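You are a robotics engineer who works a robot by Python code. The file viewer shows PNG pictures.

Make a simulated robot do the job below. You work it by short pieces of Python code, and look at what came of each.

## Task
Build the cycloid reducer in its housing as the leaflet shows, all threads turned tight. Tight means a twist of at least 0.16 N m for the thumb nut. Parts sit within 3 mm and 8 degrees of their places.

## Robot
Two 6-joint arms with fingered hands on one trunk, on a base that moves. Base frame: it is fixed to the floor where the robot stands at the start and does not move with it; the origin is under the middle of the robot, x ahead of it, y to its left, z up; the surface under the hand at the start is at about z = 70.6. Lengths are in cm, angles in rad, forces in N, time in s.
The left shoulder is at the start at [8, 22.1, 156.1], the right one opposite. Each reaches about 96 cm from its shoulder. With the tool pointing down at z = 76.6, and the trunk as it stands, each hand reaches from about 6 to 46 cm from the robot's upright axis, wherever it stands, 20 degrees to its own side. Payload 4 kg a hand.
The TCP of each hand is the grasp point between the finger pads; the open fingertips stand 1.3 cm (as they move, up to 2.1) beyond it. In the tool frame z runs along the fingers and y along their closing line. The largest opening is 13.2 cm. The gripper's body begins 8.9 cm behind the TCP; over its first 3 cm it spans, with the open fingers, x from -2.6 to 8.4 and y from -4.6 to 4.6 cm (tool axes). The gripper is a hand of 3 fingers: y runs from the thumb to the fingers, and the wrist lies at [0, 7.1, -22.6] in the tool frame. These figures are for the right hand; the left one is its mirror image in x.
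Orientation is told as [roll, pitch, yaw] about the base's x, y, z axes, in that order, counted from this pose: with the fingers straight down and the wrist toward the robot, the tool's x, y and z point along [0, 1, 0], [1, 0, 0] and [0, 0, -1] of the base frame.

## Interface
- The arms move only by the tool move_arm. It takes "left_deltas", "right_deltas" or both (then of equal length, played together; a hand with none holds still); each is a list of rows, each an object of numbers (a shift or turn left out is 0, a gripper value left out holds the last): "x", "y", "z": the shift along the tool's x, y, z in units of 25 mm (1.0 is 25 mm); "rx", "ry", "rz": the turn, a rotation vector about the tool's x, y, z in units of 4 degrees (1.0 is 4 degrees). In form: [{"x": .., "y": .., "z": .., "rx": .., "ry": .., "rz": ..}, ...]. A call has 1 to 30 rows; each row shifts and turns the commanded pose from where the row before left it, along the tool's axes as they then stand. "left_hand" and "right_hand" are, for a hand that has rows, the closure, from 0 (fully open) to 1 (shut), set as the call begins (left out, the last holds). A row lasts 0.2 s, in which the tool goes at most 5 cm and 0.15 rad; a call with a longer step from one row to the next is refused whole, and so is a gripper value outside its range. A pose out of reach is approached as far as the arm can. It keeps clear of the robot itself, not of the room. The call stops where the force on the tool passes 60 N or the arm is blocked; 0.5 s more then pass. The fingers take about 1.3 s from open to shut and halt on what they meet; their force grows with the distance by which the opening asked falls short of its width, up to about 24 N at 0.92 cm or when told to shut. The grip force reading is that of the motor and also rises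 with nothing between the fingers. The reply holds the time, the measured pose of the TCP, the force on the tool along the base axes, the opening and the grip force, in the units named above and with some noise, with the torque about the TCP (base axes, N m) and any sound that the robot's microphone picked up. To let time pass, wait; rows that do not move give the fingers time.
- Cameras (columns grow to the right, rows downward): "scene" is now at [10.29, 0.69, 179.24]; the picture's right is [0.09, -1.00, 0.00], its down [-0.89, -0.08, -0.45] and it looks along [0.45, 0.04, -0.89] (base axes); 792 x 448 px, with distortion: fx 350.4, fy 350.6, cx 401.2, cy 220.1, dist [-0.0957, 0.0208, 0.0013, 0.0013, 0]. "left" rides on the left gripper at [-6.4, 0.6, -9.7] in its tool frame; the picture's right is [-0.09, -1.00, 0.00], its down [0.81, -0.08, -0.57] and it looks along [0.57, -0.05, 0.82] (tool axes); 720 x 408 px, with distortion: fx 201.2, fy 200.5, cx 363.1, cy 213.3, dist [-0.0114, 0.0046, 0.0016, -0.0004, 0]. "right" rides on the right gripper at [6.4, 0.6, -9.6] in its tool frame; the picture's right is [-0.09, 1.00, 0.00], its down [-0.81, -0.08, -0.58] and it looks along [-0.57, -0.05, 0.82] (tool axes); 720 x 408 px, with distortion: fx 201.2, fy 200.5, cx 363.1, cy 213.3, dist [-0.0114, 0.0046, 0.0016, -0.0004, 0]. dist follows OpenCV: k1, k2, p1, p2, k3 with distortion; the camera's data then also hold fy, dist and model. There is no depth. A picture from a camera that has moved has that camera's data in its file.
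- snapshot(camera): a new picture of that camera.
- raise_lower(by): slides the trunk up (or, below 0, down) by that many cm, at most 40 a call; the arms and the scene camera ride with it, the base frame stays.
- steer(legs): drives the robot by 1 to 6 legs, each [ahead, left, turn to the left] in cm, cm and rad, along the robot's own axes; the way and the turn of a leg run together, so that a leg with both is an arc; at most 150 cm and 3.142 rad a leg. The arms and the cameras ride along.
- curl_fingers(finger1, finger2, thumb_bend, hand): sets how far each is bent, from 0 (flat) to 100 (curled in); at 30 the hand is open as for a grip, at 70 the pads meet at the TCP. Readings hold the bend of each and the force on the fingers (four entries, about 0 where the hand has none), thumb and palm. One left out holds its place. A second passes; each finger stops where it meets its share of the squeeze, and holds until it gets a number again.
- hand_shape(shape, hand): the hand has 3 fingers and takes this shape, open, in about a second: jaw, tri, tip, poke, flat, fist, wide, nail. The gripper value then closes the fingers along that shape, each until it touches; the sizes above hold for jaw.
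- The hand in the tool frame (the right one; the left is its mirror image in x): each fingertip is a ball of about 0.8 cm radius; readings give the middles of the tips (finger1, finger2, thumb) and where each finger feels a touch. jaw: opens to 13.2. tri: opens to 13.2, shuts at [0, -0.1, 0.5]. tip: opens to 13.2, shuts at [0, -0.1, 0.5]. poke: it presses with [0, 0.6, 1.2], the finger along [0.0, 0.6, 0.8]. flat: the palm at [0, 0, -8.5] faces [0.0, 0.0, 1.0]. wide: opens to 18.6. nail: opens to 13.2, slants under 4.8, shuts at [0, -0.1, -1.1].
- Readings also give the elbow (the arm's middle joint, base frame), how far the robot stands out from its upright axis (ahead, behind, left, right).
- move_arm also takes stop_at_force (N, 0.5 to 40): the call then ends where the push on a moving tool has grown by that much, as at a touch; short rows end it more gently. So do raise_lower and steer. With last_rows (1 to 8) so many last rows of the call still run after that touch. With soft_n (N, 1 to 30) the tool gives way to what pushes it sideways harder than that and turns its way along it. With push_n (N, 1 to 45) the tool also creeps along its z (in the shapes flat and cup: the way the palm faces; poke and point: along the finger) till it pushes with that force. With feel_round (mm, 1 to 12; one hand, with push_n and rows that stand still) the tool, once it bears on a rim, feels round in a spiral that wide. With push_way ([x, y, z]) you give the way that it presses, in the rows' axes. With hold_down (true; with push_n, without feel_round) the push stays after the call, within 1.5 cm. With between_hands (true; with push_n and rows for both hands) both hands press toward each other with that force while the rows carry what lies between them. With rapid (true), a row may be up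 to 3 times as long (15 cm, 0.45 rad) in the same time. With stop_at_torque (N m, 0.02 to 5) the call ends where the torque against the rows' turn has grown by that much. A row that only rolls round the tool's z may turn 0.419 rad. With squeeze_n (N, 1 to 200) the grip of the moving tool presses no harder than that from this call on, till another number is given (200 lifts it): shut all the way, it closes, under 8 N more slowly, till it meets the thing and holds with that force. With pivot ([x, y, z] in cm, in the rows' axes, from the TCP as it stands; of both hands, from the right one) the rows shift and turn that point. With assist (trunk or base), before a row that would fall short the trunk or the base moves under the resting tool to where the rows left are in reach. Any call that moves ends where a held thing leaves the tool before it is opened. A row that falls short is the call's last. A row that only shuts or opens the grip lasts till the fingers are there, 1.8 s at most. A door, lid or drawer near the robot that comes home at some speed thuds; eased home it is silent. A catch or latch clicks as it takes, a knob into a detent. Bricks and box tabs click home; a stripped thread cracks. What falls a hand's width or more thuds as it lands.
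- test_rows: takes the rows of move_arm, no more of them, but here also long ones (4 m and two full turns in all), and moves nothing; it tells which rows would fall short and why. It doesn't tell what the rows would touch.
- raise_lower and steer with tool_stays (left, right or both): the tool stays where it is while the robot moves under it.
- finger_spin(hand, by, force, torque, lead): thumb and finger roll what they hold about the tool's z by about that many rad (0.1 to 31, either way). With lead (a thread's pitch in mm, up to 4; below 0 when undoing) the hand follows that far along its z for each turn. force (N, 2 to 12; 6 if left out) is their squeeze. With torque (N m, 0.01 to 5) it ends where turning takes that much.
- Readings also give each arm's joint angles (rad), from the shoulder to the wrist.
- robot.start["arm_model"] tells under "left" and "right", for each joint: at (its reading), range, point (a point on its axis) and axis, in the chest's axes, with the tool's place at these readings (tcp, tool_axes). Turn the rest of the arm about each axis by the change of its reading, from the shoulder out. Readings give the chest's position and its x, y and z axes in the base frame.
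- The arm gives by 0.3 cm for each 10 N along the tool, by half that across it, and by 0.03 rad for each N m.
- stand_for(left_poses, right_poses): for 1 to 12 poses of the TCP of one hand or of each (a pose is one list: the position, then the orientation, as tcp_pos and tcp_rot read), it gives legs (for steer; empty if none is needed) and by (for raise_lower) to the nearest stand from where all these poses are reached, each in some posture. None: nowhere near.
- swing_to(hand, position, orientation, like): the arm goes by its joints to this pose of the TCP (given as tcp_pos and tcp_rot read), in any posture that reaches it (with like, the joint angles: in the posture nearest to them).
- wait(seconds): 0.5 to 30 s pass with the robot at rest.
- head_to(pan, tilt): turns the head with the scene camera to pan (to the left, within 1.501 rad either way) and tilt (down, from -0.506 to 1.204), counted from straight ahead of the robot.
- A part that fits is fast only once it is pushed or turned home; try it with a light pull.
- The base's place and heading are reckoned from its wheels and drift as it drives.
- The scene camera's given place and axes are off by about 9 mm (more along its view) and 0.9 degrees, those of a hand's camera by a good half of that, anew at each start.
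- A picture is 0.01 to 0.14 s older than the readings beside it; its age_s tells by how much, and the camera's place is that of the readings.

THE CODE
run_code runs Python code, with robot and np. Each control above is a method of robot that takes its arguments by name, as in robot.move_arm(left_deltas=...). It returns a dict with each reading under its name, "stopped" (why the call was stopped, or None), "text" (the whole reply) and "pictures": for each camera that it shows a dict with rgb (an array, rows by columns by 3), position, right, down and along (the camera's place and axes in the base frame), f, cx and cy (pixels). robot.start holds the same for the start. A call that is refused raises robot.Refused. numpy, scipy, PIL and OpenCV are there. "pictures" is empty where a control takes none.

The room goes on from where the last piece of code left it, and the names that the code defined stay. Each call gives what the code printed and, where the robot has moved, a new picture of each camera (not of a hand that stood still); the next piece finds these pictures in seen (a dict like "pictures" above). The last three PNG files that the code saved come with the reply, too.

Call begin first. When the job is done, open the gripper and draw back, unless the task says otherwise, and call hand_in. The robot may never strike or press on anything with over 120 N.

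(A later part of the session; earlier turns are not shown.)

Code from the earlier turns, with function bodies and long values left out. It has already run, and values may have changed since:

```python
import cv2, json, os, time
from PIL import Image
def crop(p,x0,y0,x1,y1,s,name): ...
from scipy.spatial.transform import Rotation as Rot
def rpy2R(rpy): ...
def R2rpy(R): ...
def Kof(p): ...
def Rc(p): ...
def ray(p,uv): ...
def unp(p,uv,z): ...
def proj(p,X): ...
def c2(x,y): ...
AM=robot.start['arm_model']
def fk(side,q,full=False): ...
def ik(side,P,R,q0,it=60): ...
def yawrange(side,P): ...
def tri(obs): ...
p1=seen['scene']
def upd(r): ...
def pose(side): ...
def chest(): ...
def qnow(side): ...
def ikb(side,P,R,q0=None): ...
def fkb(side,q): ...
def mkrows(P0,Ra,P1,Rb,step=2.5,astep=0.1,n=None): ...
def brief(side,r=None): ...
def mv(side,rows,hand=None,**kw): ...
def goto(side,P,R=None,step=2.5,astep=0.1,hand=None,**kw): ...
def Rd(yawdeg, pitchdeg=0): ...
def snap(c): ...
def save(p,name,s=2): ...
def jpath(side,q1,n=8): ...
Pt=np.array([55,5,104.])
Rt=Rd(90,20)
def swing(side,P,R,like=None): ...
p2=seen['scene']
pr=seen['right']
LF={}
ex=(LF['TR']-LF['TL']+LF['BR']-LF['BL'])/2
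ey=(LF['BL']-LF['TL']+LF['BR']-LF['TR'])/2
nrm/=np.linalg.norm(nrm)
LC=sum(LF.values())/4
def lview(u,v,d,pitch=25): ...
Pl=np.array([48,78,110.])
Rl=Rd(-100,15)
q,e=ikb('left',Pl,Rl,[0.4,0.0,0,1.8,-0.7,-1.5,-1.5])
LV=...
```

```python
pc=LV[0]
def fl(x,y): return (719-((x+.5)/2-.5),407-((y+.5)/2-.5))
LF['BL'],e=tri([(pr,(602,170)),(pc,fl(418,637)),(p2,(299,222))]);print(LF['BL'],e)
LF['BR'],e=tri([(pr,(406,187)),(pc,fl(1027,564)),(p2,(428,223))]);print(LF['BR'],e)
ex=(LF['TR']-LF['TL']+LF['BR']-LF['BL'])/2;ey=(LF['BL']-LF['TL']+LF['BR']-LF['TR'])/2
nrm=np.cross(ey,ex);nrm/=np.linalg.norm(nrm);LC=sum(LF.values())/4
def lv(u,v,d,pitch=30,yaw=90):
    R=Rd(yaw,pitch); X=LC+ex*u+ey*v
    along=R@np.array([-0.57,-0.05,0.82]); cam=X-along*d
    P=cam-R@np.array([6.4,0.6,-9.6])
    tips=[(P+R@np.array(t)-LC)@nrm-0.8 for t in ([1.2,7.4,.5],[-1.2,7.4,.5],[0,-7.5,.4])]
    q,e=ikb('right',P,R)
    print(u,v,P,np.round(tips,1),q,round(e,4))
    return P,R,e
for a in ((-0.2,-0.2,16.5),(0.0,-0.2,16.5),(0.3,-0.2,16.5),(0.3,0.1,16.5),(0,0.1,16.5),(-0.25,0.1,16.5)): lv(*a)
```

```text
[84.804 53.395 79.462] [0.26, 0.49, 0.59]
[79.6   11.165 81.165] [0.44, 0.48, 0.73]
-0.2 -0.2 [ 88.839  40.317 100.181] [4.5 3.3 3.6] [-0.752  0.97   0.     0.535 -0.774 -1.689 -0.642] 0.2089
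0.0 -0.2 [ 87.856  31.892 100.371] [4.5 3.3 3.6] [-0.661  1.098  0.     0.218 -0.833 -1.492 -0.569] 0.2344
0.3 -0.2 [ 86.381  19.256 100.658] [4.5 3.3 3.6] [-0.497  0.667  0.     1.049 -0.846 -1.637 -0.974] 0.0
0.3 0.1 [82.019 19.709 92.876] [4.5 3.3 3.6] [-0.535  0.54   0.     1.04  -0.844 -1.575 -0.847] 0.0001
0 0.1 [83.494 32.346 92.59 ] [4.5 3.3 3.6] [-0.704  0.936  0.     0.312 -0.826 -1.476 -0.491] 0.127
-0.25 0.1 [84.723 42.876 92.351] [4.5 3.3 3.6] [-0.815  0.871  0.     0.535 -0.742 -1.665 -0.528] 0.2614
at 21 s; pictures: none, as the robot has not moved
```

```python
def lv(u,v,d,pitch=55,yaw=90,show=True):
    R=Rd(yaw,pitch); X=LC+ex*u+ey*v
    cam=X+nrm*d
    P=cam-R@np.array([6.4,0.6,-9.6])
    tips=[(P+R@np.array(t)-LC)@nrm-0.8 for t in ([1.2,7.4,.5],[-1.2,7.4,.5],[0,-7.5,.4])]
    q,e=ikb('right',P,R)
    if show: print(u,v,P,cam,np.round(tips,1),q,round(e,4))
    return P,R,e
for a in ((-0.25,-0.2,14.5),(0.0,-0.2,14.5),(0.3,-0.2,14.5),(0.3,0.1,14.5),(0,0.1,14.5),(-0.25,0.1,14.5)): lv(*a,pitch=50)
```

```text
-0.25 -0.2 [ 92.434  41.656 104.081] [ 81.08   43.375 105.349] [3.  2.6 2.5] [-0.793  0.954  0.     0.535 -1.006 -1.572 -0.402] 0.1959
0.0 -0.2 [ 91.205  31.126 104.319] [ 79.851  32.845 105.588] [3.  2.6 2.5] [-0.681  0.901  0.     0.575 -1.06  -1.473 -0.441] 0.0
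0.3 -0.2 [ 89.73   18.489 104.606] [ 78.376  20.208 105.874] [3.  2.6 2.5] [-0.512  0.581  0.     1.166 -1.02  -1.464 -0.761] 0.0
0.3 0.1 [85.368 18.943 96.824] [74.014 20.662 98.092] [3.  2.6 2.5] [-0.552  0.459  0.     1.138 -1.043 -1.421 -0.612] 0.0001
0 0.1 [86.843 31.579 96.538] [75.489 33.298 97.806] [3.  2.6 2.5] [-0.726  0.817  0.     0.503 -1.071 -1.436 -0.282] 0.0
-0.25 0.1 [88.072 42.11  96.299] [76.718 43.829 97.567] [3.  2.6 2.5] [-0.838  0.847  0.     0.535 -0.997 -1.556 -0.289] 0.2084
at 21 s; pictures: none, as the robot has not moved
```

```python
def rect(p,u0,u1,v0,v1,ppc=40):
    W=int((u1-u0)*np.linalg.norm(ex)*ppc);Hh=int((v1-v0)*np.linalg.norm(ey)*ppc)
    U,V=np.meshgrid(np.linspace(u0,u1,W),np.linspace(v0,v1,Hh))
    X=LC+U[...,None]*ex+V[...,None]*ey
    return warp(p,X)
def warp(p,X):
    c=(X-np.array(p['position']))@Rc(p); x=c[...,0]/c[...,2];y=c[...,1]/c[...,2];k1,k2,t1,t2,k3=p['dist'];r2=x*x+y*y;f=1+k1*r2+k2*r2*r2
    xd=x*f+2*t1*x*y+t2*(r2+2*x*x);yd=y*f+t1*(r2+2*y*y)+2*t2*x*y
    return cv2.remap(np.asarray(p['rgb']),(xd*p['f']+p['cx']).astype('f4'),(yd*p['fy']+p['cy']).astype('f4'),cv2.INTER_CUBIC)
def avgsnap(c,n=3):
    ps=[snap(c) for i in range(n)]
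    p=dict(ps[-1]);p['rgb']=np.clip(np.mean([np.asarray(q['rgb'],float) for q in ps],0)+.5,0,255).astype('u1')
    for k in ('position','right','down','along'): p[k]=np.mean([q[k] for q in ps],0)
    return p
P,R,e=lv(-0.08,-0.22,18,50);goto('right',P,R,stop_at_force=4)
P,R,e=lv(-0.08,-0.22,14.5,50);goto('right',P,R,stop_at_force=4);brief('right')
robot.wait(seconds=0.5)
LV.append(avgsnap('right'))
Image.fromarray(rect(LV[-1],-0.52,0.25,-0.45,0.2,45)).save('a.png')
```

```text
-0.08 -0.22 [ 88.865  34.857 106.48 ] [ 77.511  36.576 107.748] [6.5 6.1 6. ] [-0.748  0.893  0.     0.655 -1.055 -1.566 -0.471] 0.0
-0.08 -0.22 [ 91.889  34.465 104.762] [ 80.535  36.184 106.03 ] [3.  2.6 2.5] [-0.718  0.992  0.     0.422 -1.054 -1.473 -0.37 ] 0.0373
right t 30.3 pos [91.47, 34.41, 105.0] rot [-0.875, -0.005, 1.476] F [0.1, -0.3, 0.1] T [0.0, -0.03, 0.01] w 13.21 g 0.0 stop None
at 31 s; pictures: scene, right, a.png
```

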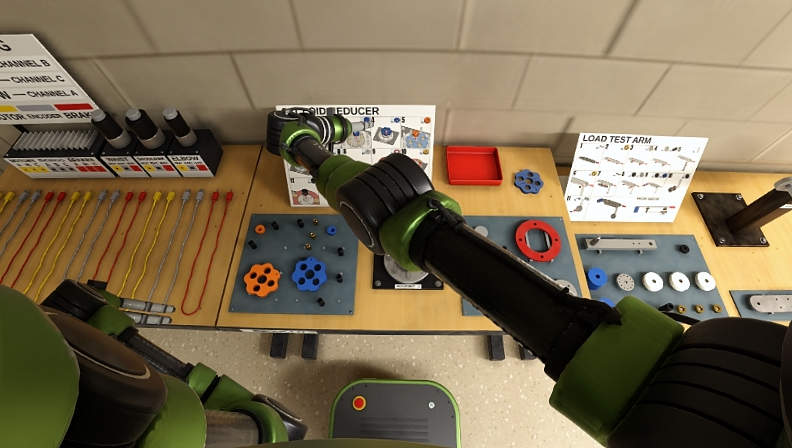

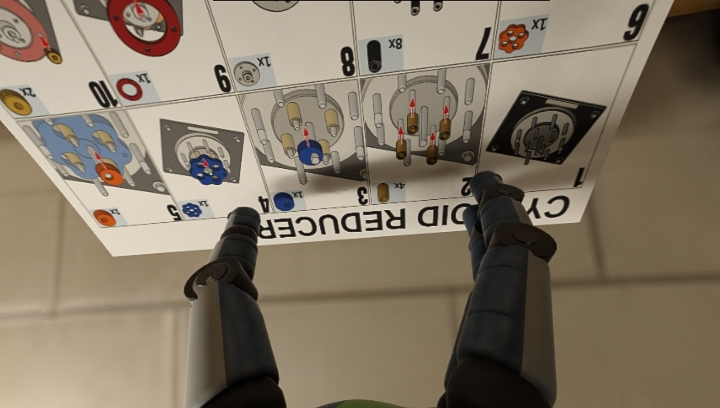

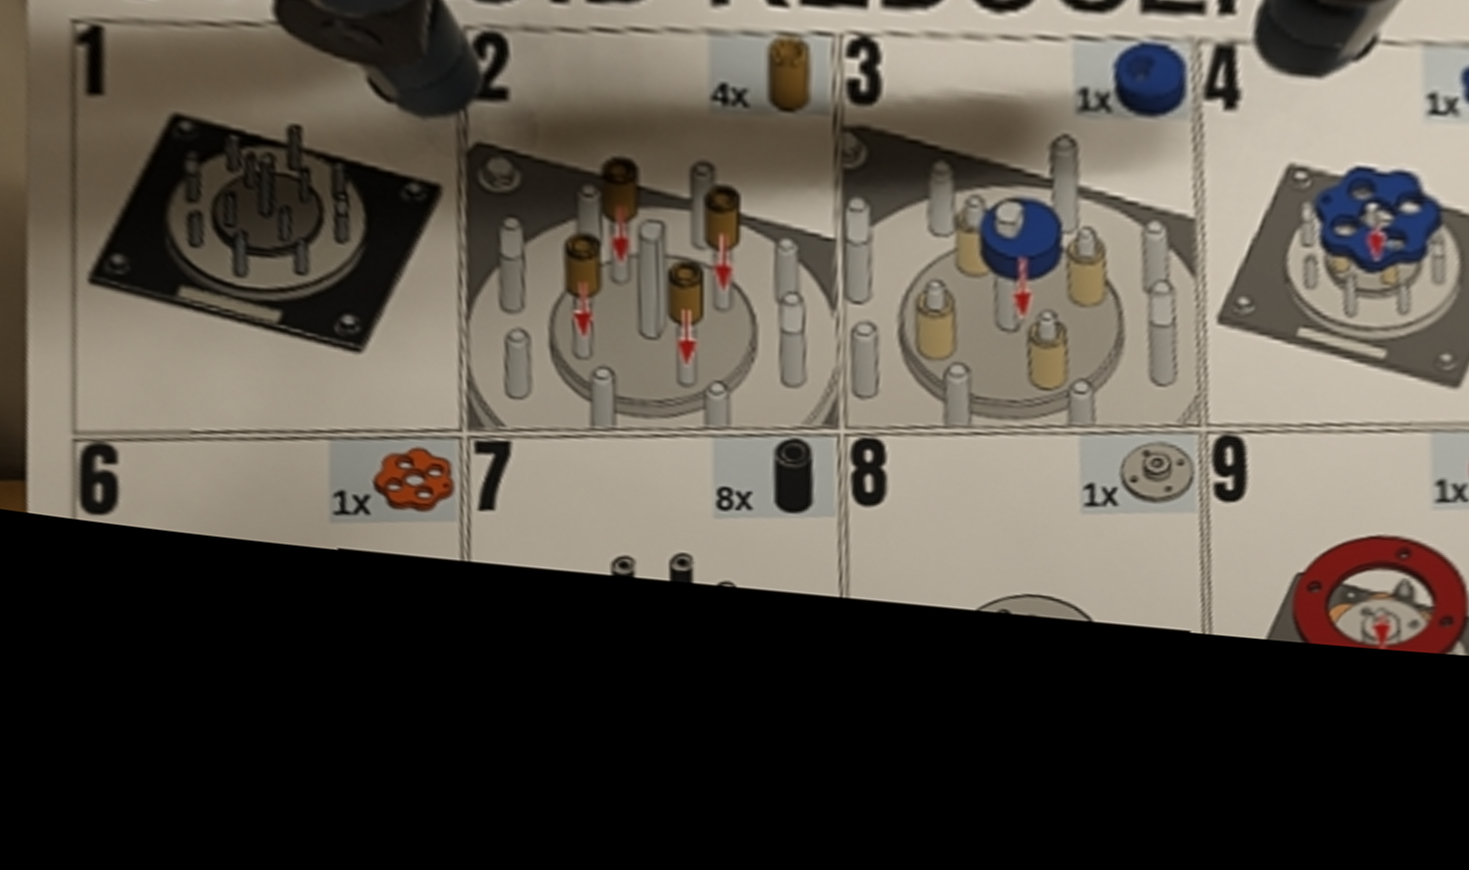

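```python
P,R,e=lv(0.28,-0.2,14.5,50);goto('right',P,R,stop_at_force=4);robot.wait(seconds=0.5)
LV.append(avgsnap('right'))
Image.fromarray(rect(LV[-1],-0.1,0.52,-0.42,0.02,55)).save('a.png')
P,R,e=lv(0.22,0.1,14.5,50);goto('right',P,R,stop_at_force=4);robot.wait(seconds=0.5)
LV.append(avgsnap('right'))
Image.fromarray(rect(LV[-1],-0.1,0.52,-0.12,0.3,55)).save('b.png')
P,R,e=lv(-0.04,0.08,14.5,50);goto('right',P,R,stop_at_force=4);robot.wait(seconds=0.5)
LV.append(avgsnap('right'))
Image.fromarray(rect(LV[-1],-0.5,0.12,-0.12,0.3,55)).save('c.png')
```

```text
0.28 -0.2 [ 89.828  19.332 104.587] [ 78.474  21.051 105.855] [3.  2.6 2.5] [-0.525  0.591  0.     1.144 -1.024 -1.468 -0.743] 0.0
0.22 0.1 [85.762 22.312 96.748] [74.407 24.032 98.016] [3.  2.6 2.5] [-0.603  0.527  0.     1.025 -1.053 -1.443 -0.546] 0.0
-0.04 0.08 [87.331 33.234 97.018] [75.976 34.953 98.287] [3.  2.6 2.5] [-0.741  1.061  0.     0.035 -1.103 -1.333 -0.062] 0.0088
at 50 s; pictures: scene, right, a.png, b.png, c.png
```

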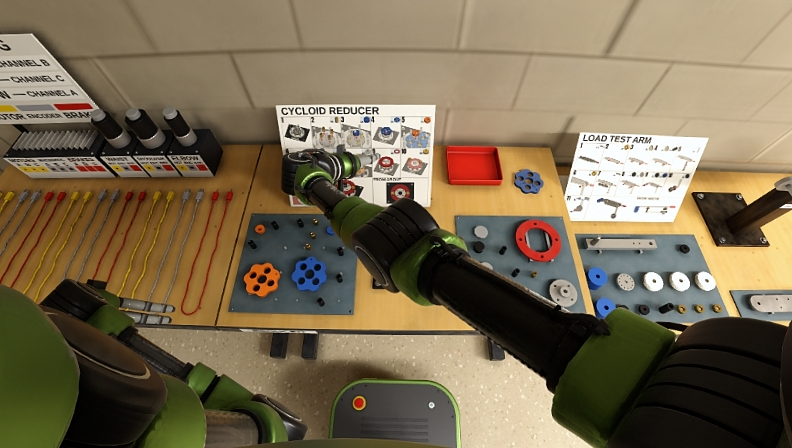

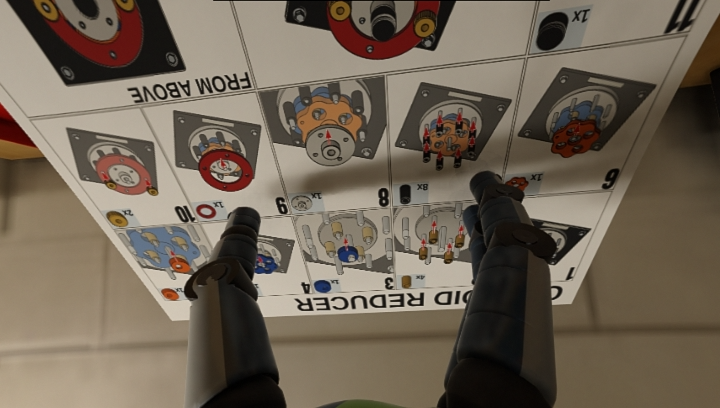

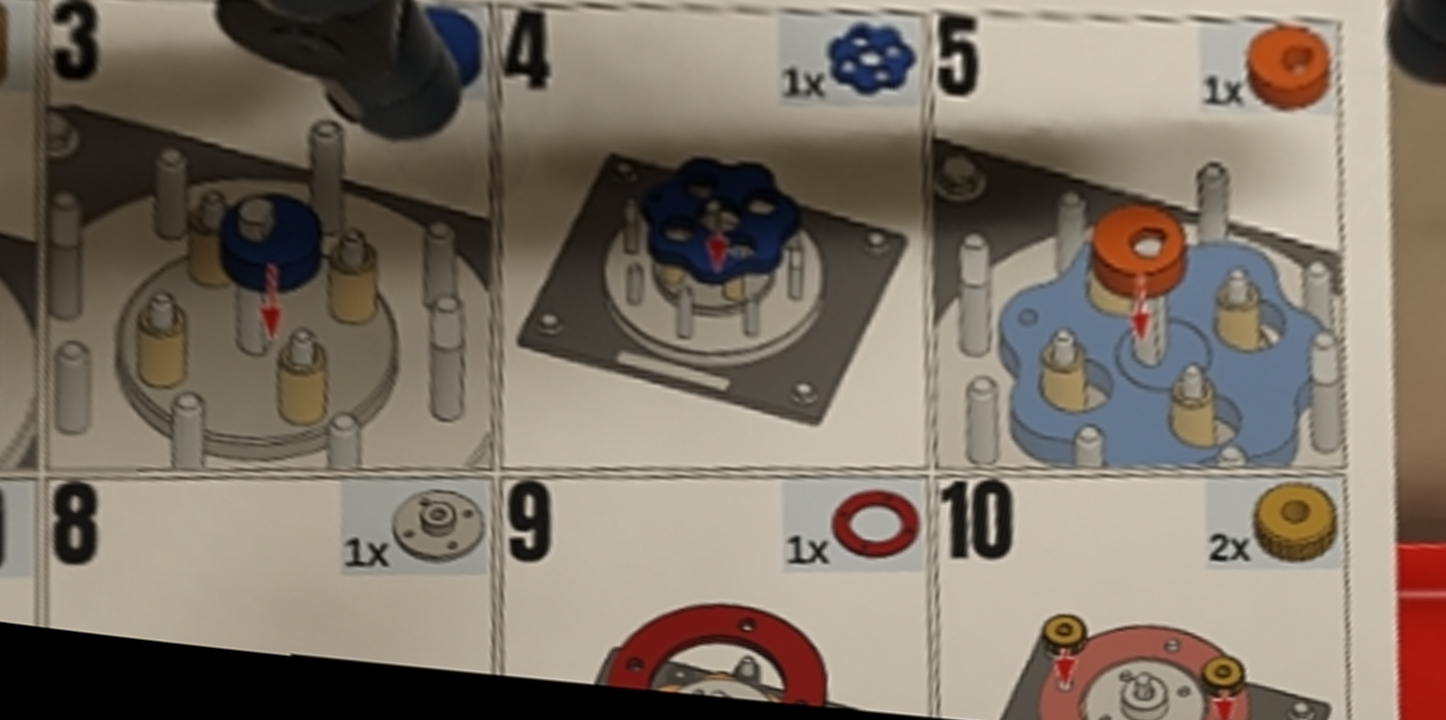

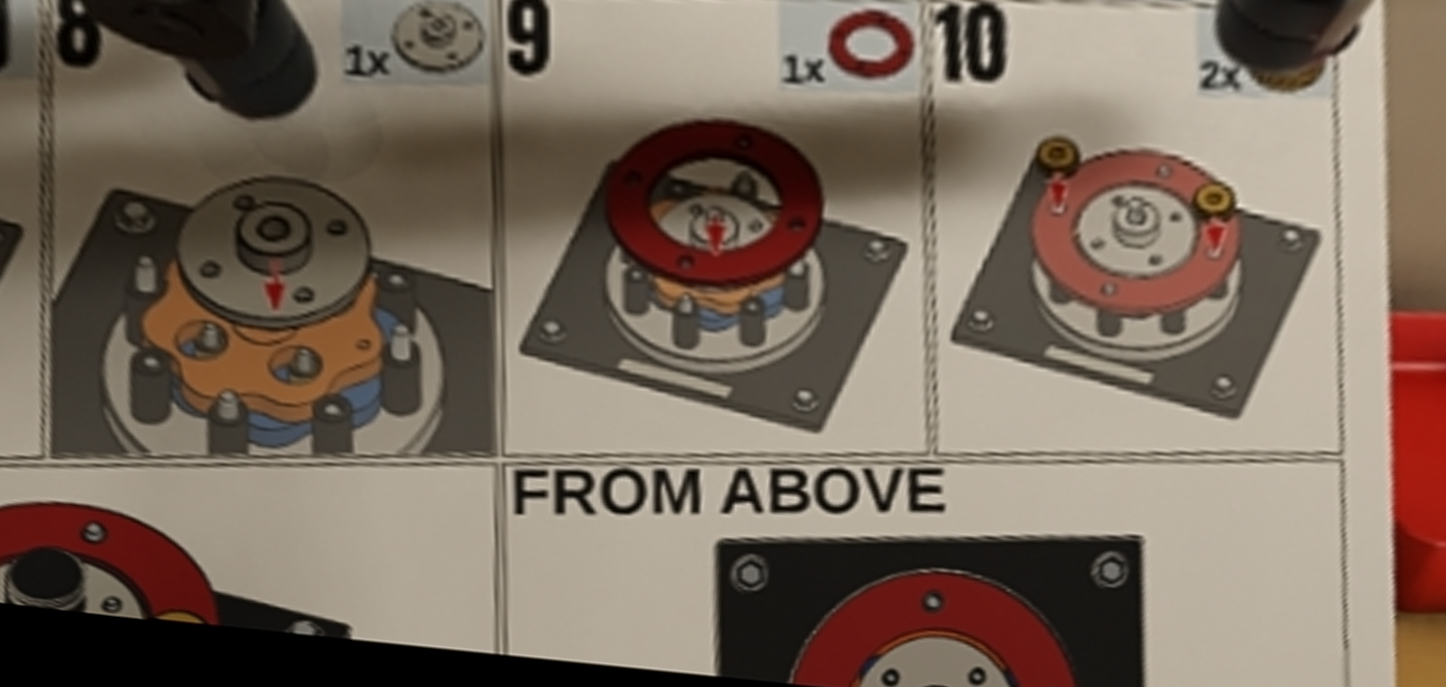

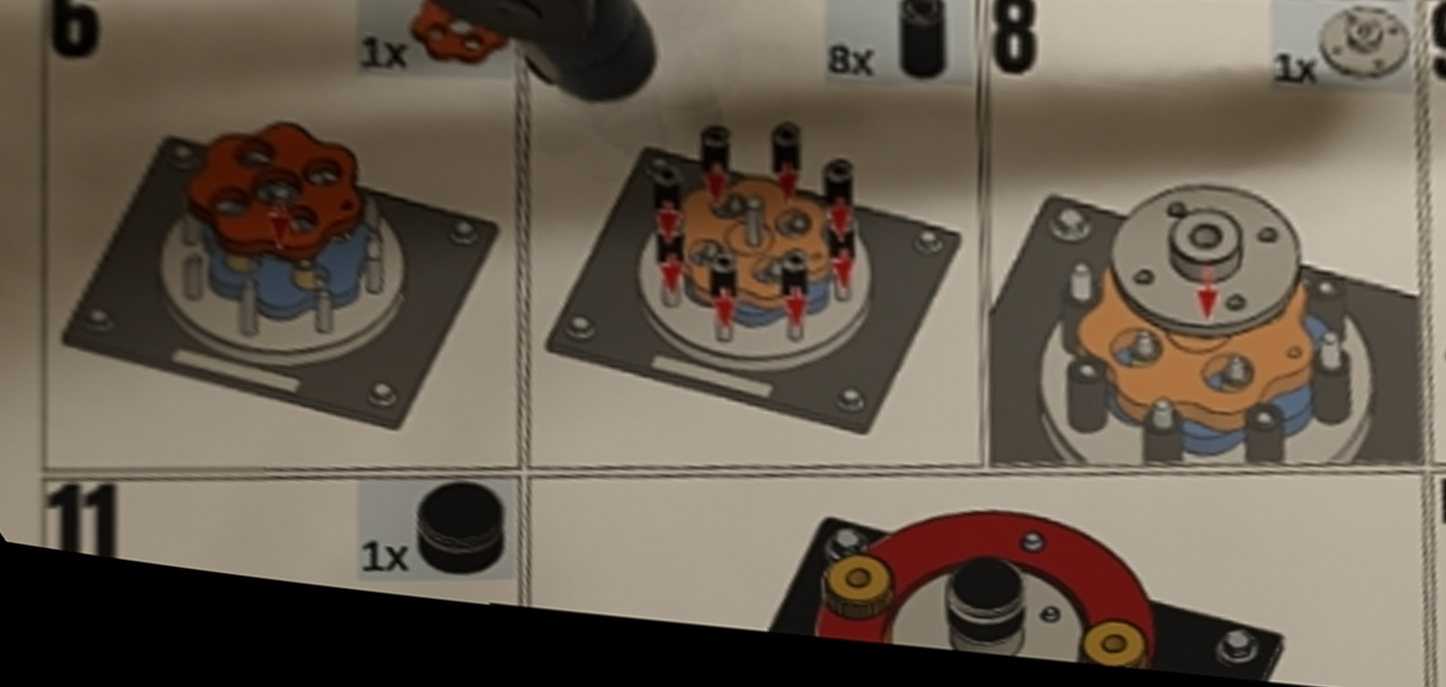

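```python
goto('right',[80,27,99],Rd(90,35),stop_at_force=4)
P,R,e=lv(0.2,0.28,15.5,28);goto('right',P,R,stop_at_force=4);robot.wait(seconds=0.5)
LV.append(avgsnap('right'))
Image.fromarray(rect(LV[-1],-0.3,0.55,0.1,0.55,40)).save('a.png')
P,R,e=lv(-0.04,0.28,16.5,28);goto('right',P,R,stop_at_force=4);robot.wait(seconds=0.5)
LV.append(avgsnap('right'))
Image.fromarray(rect(LV[-1],-0.52,0.12,0.1,0.55,52)).save('b.png');brief('right')
```

```text
0.2 0.28 [81.075 23.667 88.347] [71.025 25.258 93.819] [3.6 2.3 2.6] [-0.599  0.637  0.     0.751 -0.824 -1.512 -0.685] 0.0001
-0.04 0.28 [81.391 33.888 88.609] [71.34  35.479 94.08 ] [4.6 3.3 3.6] [-0.737  1.024  0.     0.035 -0.8   -1.376 -0.36 ] 0.1052
right t 63.5 pos [81.28, 30.45, 88.63] rot [-0.486, -0.002, 1.477] F [0.1, -0.5, -1.1] T [-0.01, -0.02, -0.01] w 13.21 g 0.1 stop None
at 64 s; pictures: scene, right, a.png, b.png
```

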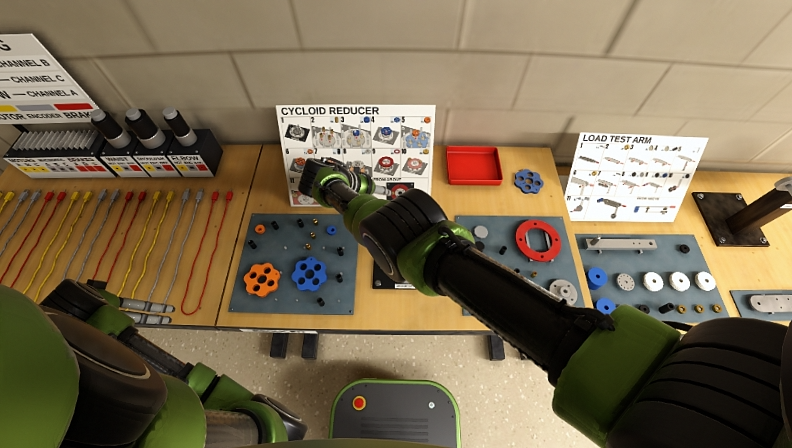

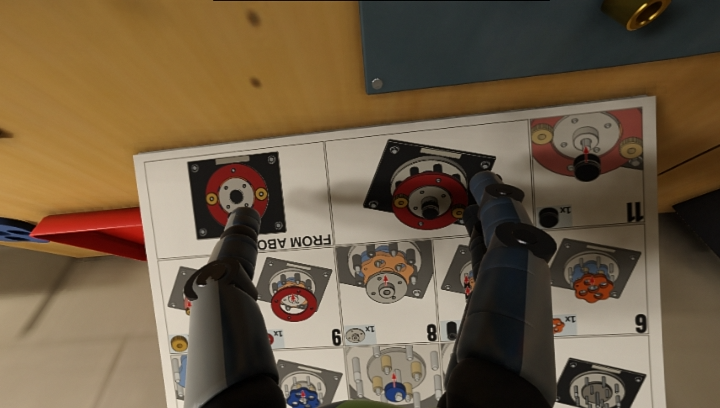

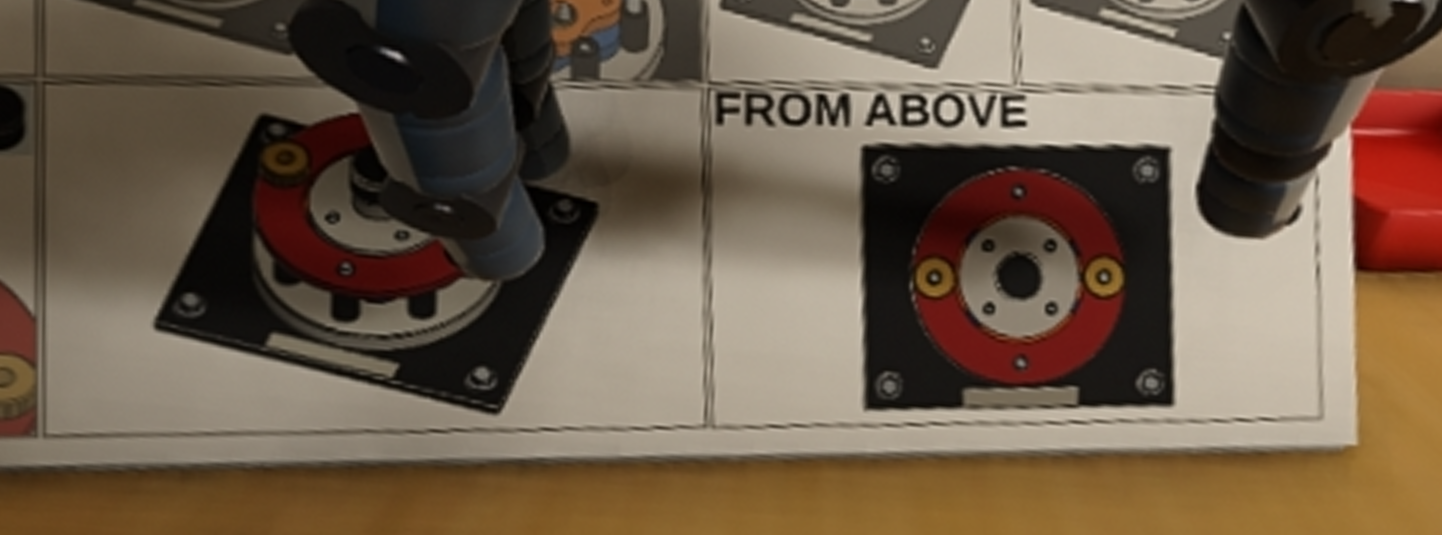

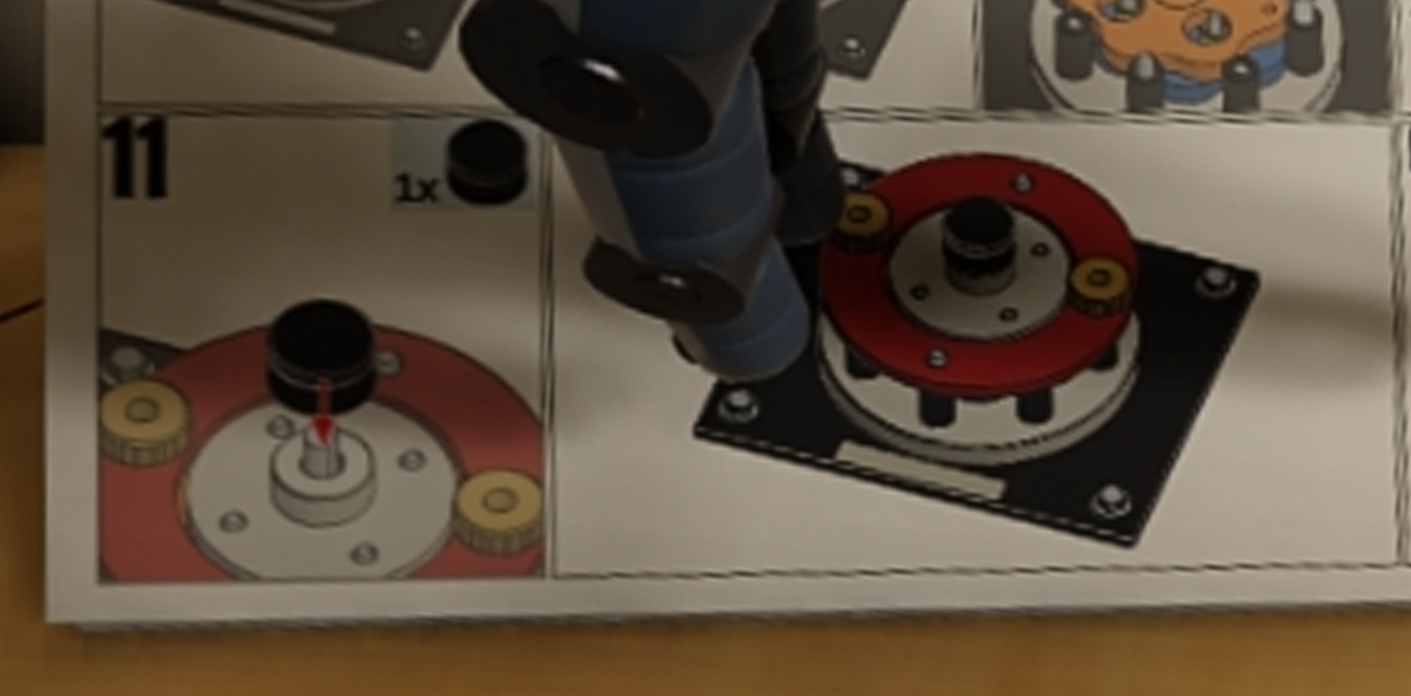

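```python
goto('right',[72,26,98],Rd(90,20))
def camgo(side,X,d,R,**kw):
    s=1 if side=='right' else -1
    along=R@np.array([-0.57*s,-0.05,0.82]); cam=np.array(X,float)-along*d
    return cam-R@np.array([6.4*s,0.6,-9.6]),R
HC=np.array([61.8,19.9,82])
P,R=camgo('right',HC+[-3,0,0],23,Rd(110,-20));print(P,ikb('right',P,R))
goto('right',P,R);robot.wait(seconds=0.5);brief('right')
p=avgsnap('right');save(p['rgb'][::-1,::-1],'a.png')
rr=[robot.wait(seconds=0.5) for i in range(8)]
print(np.std([x['right_tcp_pos'] for x in rr],0),np.std([x['right_tcp_rot'] for x in rr],0),np.mean([x['right_tcp_pos'] for x in rr],0))
ps=[snap('right') for i in range(6)]
print([x['position'] for x in ps],[x['along'] for x in ps])
```

```text
[55.705 18.418 92.922] (array([-0.563,  0.239,  0.   ,  1.571, -0.612, -2.007, -1.729]), np.float64(0.17751176418380485))
right t 66.8 pos [68.63, 24.5, 96.9] rot [-0.212, -0.008, 1.541] F [-1.7, -0.2, 0.2] T [-0.03, 0.0, 0.01] w 13.21 g 0.1 stop None
[0. 0. 0.] [0. 0. 0.] [68.64 24.49 96.92]
[array([ 60.35,  25.24, 105.04]), array([ 60.35,  25.24, 105.04]), array([ 60.35,  25.24, 105.04]), array([ 60.35,  25.24, 105.04]), array([ 60.35,  25.24, 105.04]), array([ 60.35,  25.24, 105.04])] [array([ 0.732, -0.073, -0.677]), array([ 0.732, -0.073, -0.677]), array([ 0.732, -0.073, -0.677]), array([ 0.732, -0.073, -0.677]), array([ 0.732, -0.073, -0.677]), array([ 0.732, -0.073, -0.677])]
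at 71 s; pictures: scene, right, a.png
```

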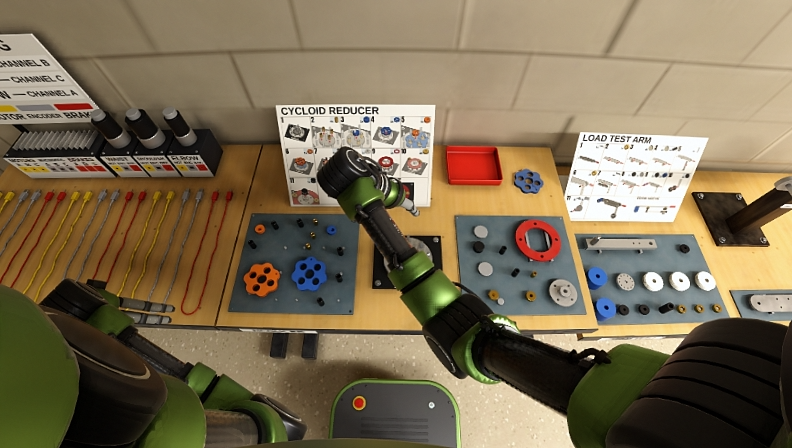

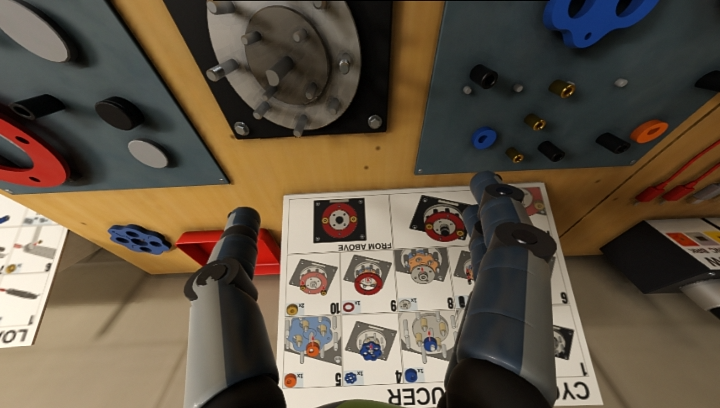

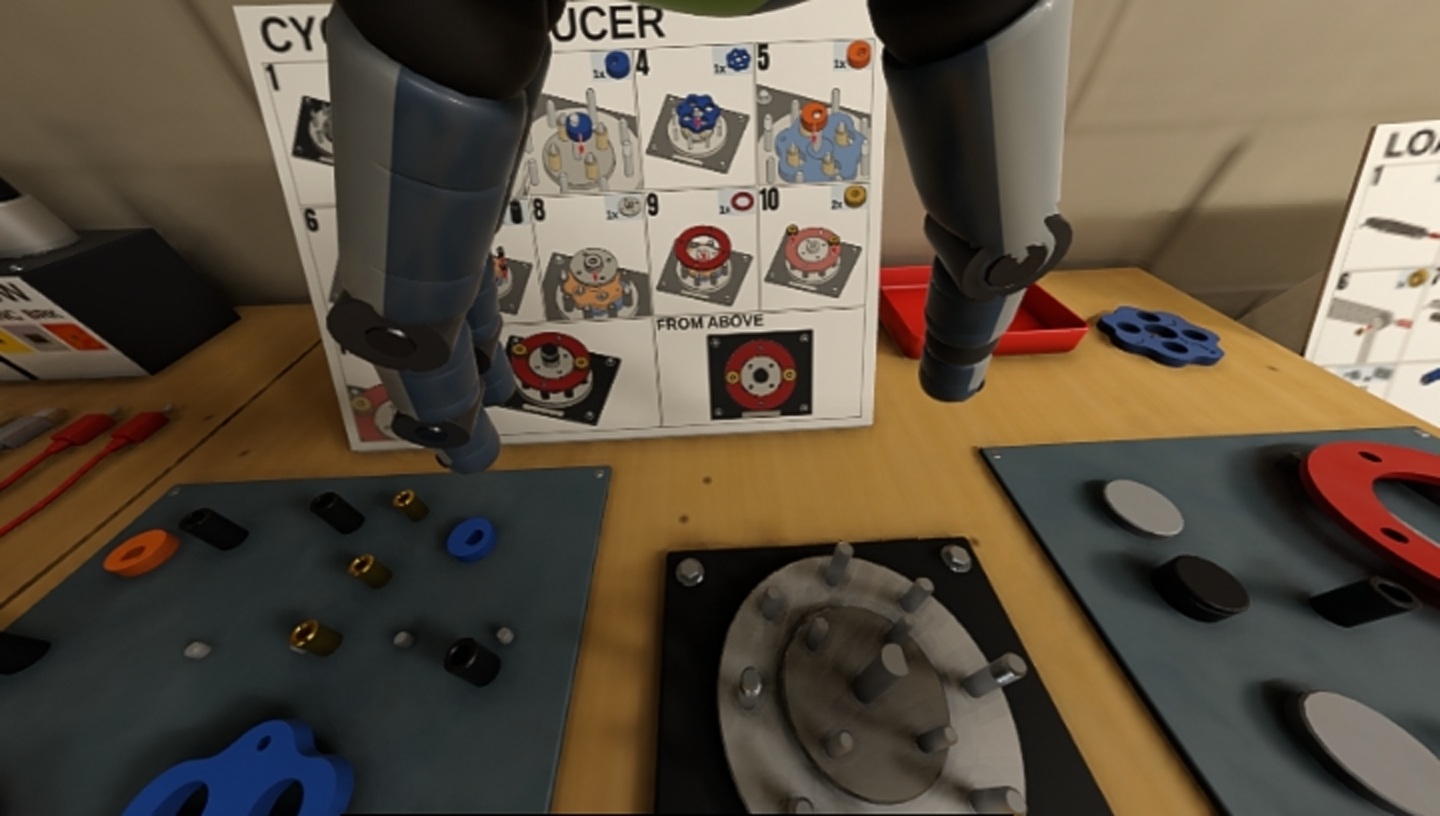

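```python
def feas(side,P,R,cz=None,margin=0.03):
    c,A=chest()
    if cz is not None: c=np.r_[c[:2],cz]
    out=[];rg=np.array(AM[side]['range'])
    for q7 in (-2.2,2.2,0):
        q,e=ik(side,A.T@(np.array(P,float)-c),A.T@R,[0,0.3,0,1.3,0,-1.3,q7],40)
        if e<1e-3 and -2.007+margin<q[5]<0 and q[3]>0.25 and not any(np.abs(q-o).max()<.05 for o in out): out.append(q)
    return out
yaws=np.arange(0,360,15)
print('            ',' '.join('%4d'%y for y in yaws))
for cz in (158,152,146):
    for nm,P in (('hous',[62,20,83]),('hous',[62,20,92]),('Rfar',[70,-20,80]),('Rnr',[48,-20,80]),('Rnr2',[50,0,80]),('Rf2',[73,0,80])):
        print(cz,'%-5s'%nm,P[2],' '.join('%4.1f'%o[0][6] if o else '  - ' for o in [feas('right',P,Rd(y),cz) for y in yaws]))
```

```text
0   15   30   45   60   75   90  105  120  135  150  165  180  195  210  225  240  255  270  285  300  315  330  345
158 hous  83   -    -    -    -    -    -  -0.8 -1.0 -1.2 -1.4 -1.6 -1.9 -2.2 -2.7   -   2.5  2.1  1.8  1.5  1.3  1.1  0.9  0.7   - 
158 hous  92   -    -    -    -    -  -0.8 -1.0 -1.2 -1.4 -1.6 -1.9 -2.1 -2.4 -2.8   -   2.6  2.3  2.0  1.8  1.5  1.3  1.1  0.9  0.7
158 Rfar  80   -    -    -    -    -    -    -    -    -    -    -    -    -    -    -    -    -    -    -    -    -    -    -    - 
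158 Rnr   80 -0.4 -0.6 -0.8 -1.0 -1.2 -1.4 -1.6 -1.8 -2.2 -2.7  2.9  2.3  2.0  1.7  1.5  1.3  1.1  0.9  0.7  0.5  0.3  0.1 -0.1 -0.2
158 Rnr2  80 -0.0 -0.2 -0.4 -0.6 -0.8 -1.0 -1.1 -1.3 -1.5 -1.7 -2.0 -2.5   -   2.4  2.0  1.7  1.5  1.3  1.1  0.9  0.7  0.6  0.4  0.2
158 Rf2   80   -    -    -    -    -    -    -    -    -    -    -    -  -3.0   -    -    -    -    -    -    -    -    -    -    - 
152 hous  83  0.4  0.2 -0.0 -0.3 -0.5 -0.7 -0.9 -1.1 -1.4 -1.6 -1.8 -2.1 -2.4 -2.8   -   2.6  2.2  1.9  1.7  1.5  1.3  1.1  0.8  0.6
152 hous  92   -    -    -    -    -    -  -1.1 -1.3 -1.5 -1.7 -2.0 -2.2 -2.5 -2.9   -   2.7  2.4  2.1  1.9  1.7  1.5  1.2   -    - 
152 Rfar  80   -    -    -    -    -    -    -  -1.6 -1.9 -2.3 -2.7  3.0  2.4  2.0  1.7   -    -    -    -    -    -    -    -    - 
152 Rnr   80 -0.5 -0.7 -0.9 -1.1 -1.3 -1.5 -1.7 -2.0 -2.3 -2.8  3.0  2.5  2.1  1.8  1.6  1.4  1.2  1.0  0.8  0.6  0.4  0.2 -0.1 -0.3
152 Rnr2  80   -    -  -0.5 -0.7 -0.9 -1.1 -1.3 -1.5 -1.7 -1.9 -2.2 -2.6   -   2.5  2.1  1.8  1.6  1.4  1.2  1.0  0.8  0.6  0.4   - 
152 Rf2   80   -    -    -    -    -    -    -  -1.3 -1.5 -1.8 -2.1 -2.6   -   2.7  2.2  1.9  1.6  1.3   -    -    -    -    -    - 
146 hous  83   -    -    -    -    -    -  -1.1 -1.3 -1.5 -1.7 -1.9 -2.2 -2.5 -2.8   -   2.7  2.3  2.1  1.8  1.6  1.4  1.2  1.0   - 
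146 hous  92   -    -    -    -    -    -    -  -1.4 -1.7 -1.9 -2.1 -2.3 -2.6 -2.9   -   2.8  2.5  2.2  2.0  1.8  1.6   -    -    - 
146 Rfar  80   -    -    -    -  -1.1 -1.3 -1.6 -1.8 -2.1 -2.4 -2.8  3.0  2.6  2.2  1.9  1.7  1.4  1.2   -    -    -    -    -    - 
146 Rnr   80   -    -  -1.0 -1.2 -1.4 -1.6 -1.9 -2.1 -2.4 -2.8  3.0  2.6  2.2  2.0  1.7  1.5  1.3  1.1  0.9   -    -    -    -    - 
146 Rnr2  80   -    -    -    -  -1.0 -1.2 -1.4 -1.6 -1.8 -2.0 -2.3 -2.7   -   2.6  2.3  2.0  1.7  1.5  1.3  1.1  0.9   -    -    - 
146 Rf2   80   -    -    -    -  -0.8 -1.0 -1.3 -1.5 -1.7 -2.0 -2.3 -2.7   -   2.8  2.4  2.1  1.8  1.6  1.3  1.1  0.9   -    -    -
at 71 s; pictures: none, as the robot has not moved
```

```python
def pathok(side,P1,Rb,n=8):
    P0,Ra=pose(side);rv=Rot.from_matrix(Ra.T@Rb).as_rotvec();q=qnow(side);P1=np.array(P1,float)
    n=int(max(2,np.linalg.norm(rv)/0.15,np.linalg.norm(P1-P0)/4))
    for t in np.linspace(0,1,n+1)[1:]:
        q,e=ikb(side,P0+(P1-P0)*t,Ra@Rot.from_rotvec(rv*t).as_matrix(),q)
        if e>1e-3 or q[3]<0.12: return False,q
    return True,q
def go(side,P,R=None,check=True,**kw):
    R=pose(side)[1] if R is None else R
    if check:
        ok,q=pathok(side,P,R)
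        if not ok: raise RuntimeError('path not ok %s %s'%(P,q))
    r=goto(side,P,R,**kw)
    P1,R1=pose(side);e=np.linalg.norm(P1-np.array(P));a=Rot.from_matrix(R1.T@R).magnitude()
    if (e>0.4 or a>0.03) and not r['stopped']: print('SHORT',round(e,2),round(a,3),r['text'][-300:])
    return r
def shot(side,n=2,w=0.5):
    r=upd(robot.wait(seconds=w)); p=avgsnap(side,n); p['tcp']=pose(side); p['side']=side; return p
def Rtilt(yaw,tx=0,ty=0): return Rd(yaw)@Rot.from_rotvec(np.radians([tx,ty,0])).as_matrix()
upd(robot.raise_lower(by=6));print(chest()[0])
CR=[]
views=[(100,0,0,(0,0,93)),(120,0,10,(0,0,94)),(140,0,0,(0,0,91)),(160,12,0,(0,0,95)),(180,0,20,(0,0,93)),(190,0,0,(0,0,91)),(170,-15,10,(0,0,95)),(150,0,25,(0,0,92)),(130,15,-15,(0,0,93)),(110,0,-20,(3,-3,95))]
for yaw,tx,ty,o in views:
    R=Rtilt(yaw,tx,ty);P=np.array([HC[0]+o[0],HC[1]+o[1],o[2]])
    P[:2]+=(-Rd(yaw)[:,0]*2)[:2]
    ok,q=pathok('right',P,R);print(yaw,tx,ty,ok,q)
    if ok: go('right',P,R);CR.append(shot('right'))
def montage(ims,name,cols=2,s=1):
    ims=[np.asarray(p['rgb'] if isinstance(p,dict) else p) for p in ims]
    while len(ims)%cols: ims.append(np.zeros_like(ims[0]))
    M=np.vstack([np.hstack(ims[i:i+cols]) for i in range(0,len(ims),cols)])
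    save(M,name,s)
montage(CR,'a.png',2)
```

```text
[ 14.61  26.61 152.07]
100 0 0 True [-0.593  0.301  0.     1.326 -0.663 -1.88  -1.279]
120 0 10 True [-0.612  0.35   0.     1.274 -0.701 -1.803 -1.65 ]
140 0 0 True [-0.631  0.169  0.     1.448 -0.679 -1.453 -1.787]
160 12 0 True [-0.717  0.035  0.     1.671 -0.805 -1.272 -2.004]
180 0 20 True [-0.737  0.168  0.     1.467 -0.703 -1.316 -2.462]
190 0 0 True [-0.569  0.013  0.     1.635 -0.295 -1.011 -2.672]
170 -15 10 True [-0.581  0.263  0.     1.457 -0.408 -1.499 -2.463]
150 0 25 True [-0.703  0.399  0.     1.091 -0.795 -1.603 -2.055]
130 15 -15 True [-0.755  0.053  0.     1.552 -0.979 -1.462 -1.373]
SHORT 0.43 0.006 : [1.047, -1.396]
trunk travel left (down, up): [-77.4, 6.6]
robot x, y, heading: [14.63, 26.57, -0.095]
stands out: [55.6, 29.0, 63.3, 32.1]
chest position: [14.6, 26.5, 151.97]
chest axes: [[0.9952, -0.0979, -0.0012], [0.0979, 0.9952, -0.0009], [0.0013, 0.0008, 1.0]]
head pan, tilt: [0.002, 1.051]
110 0 -20 True [-0.559  0.098  0.     1.616 -0.751 -1.553 -1.282]
at 93 s; pictures: scene, right, left
```

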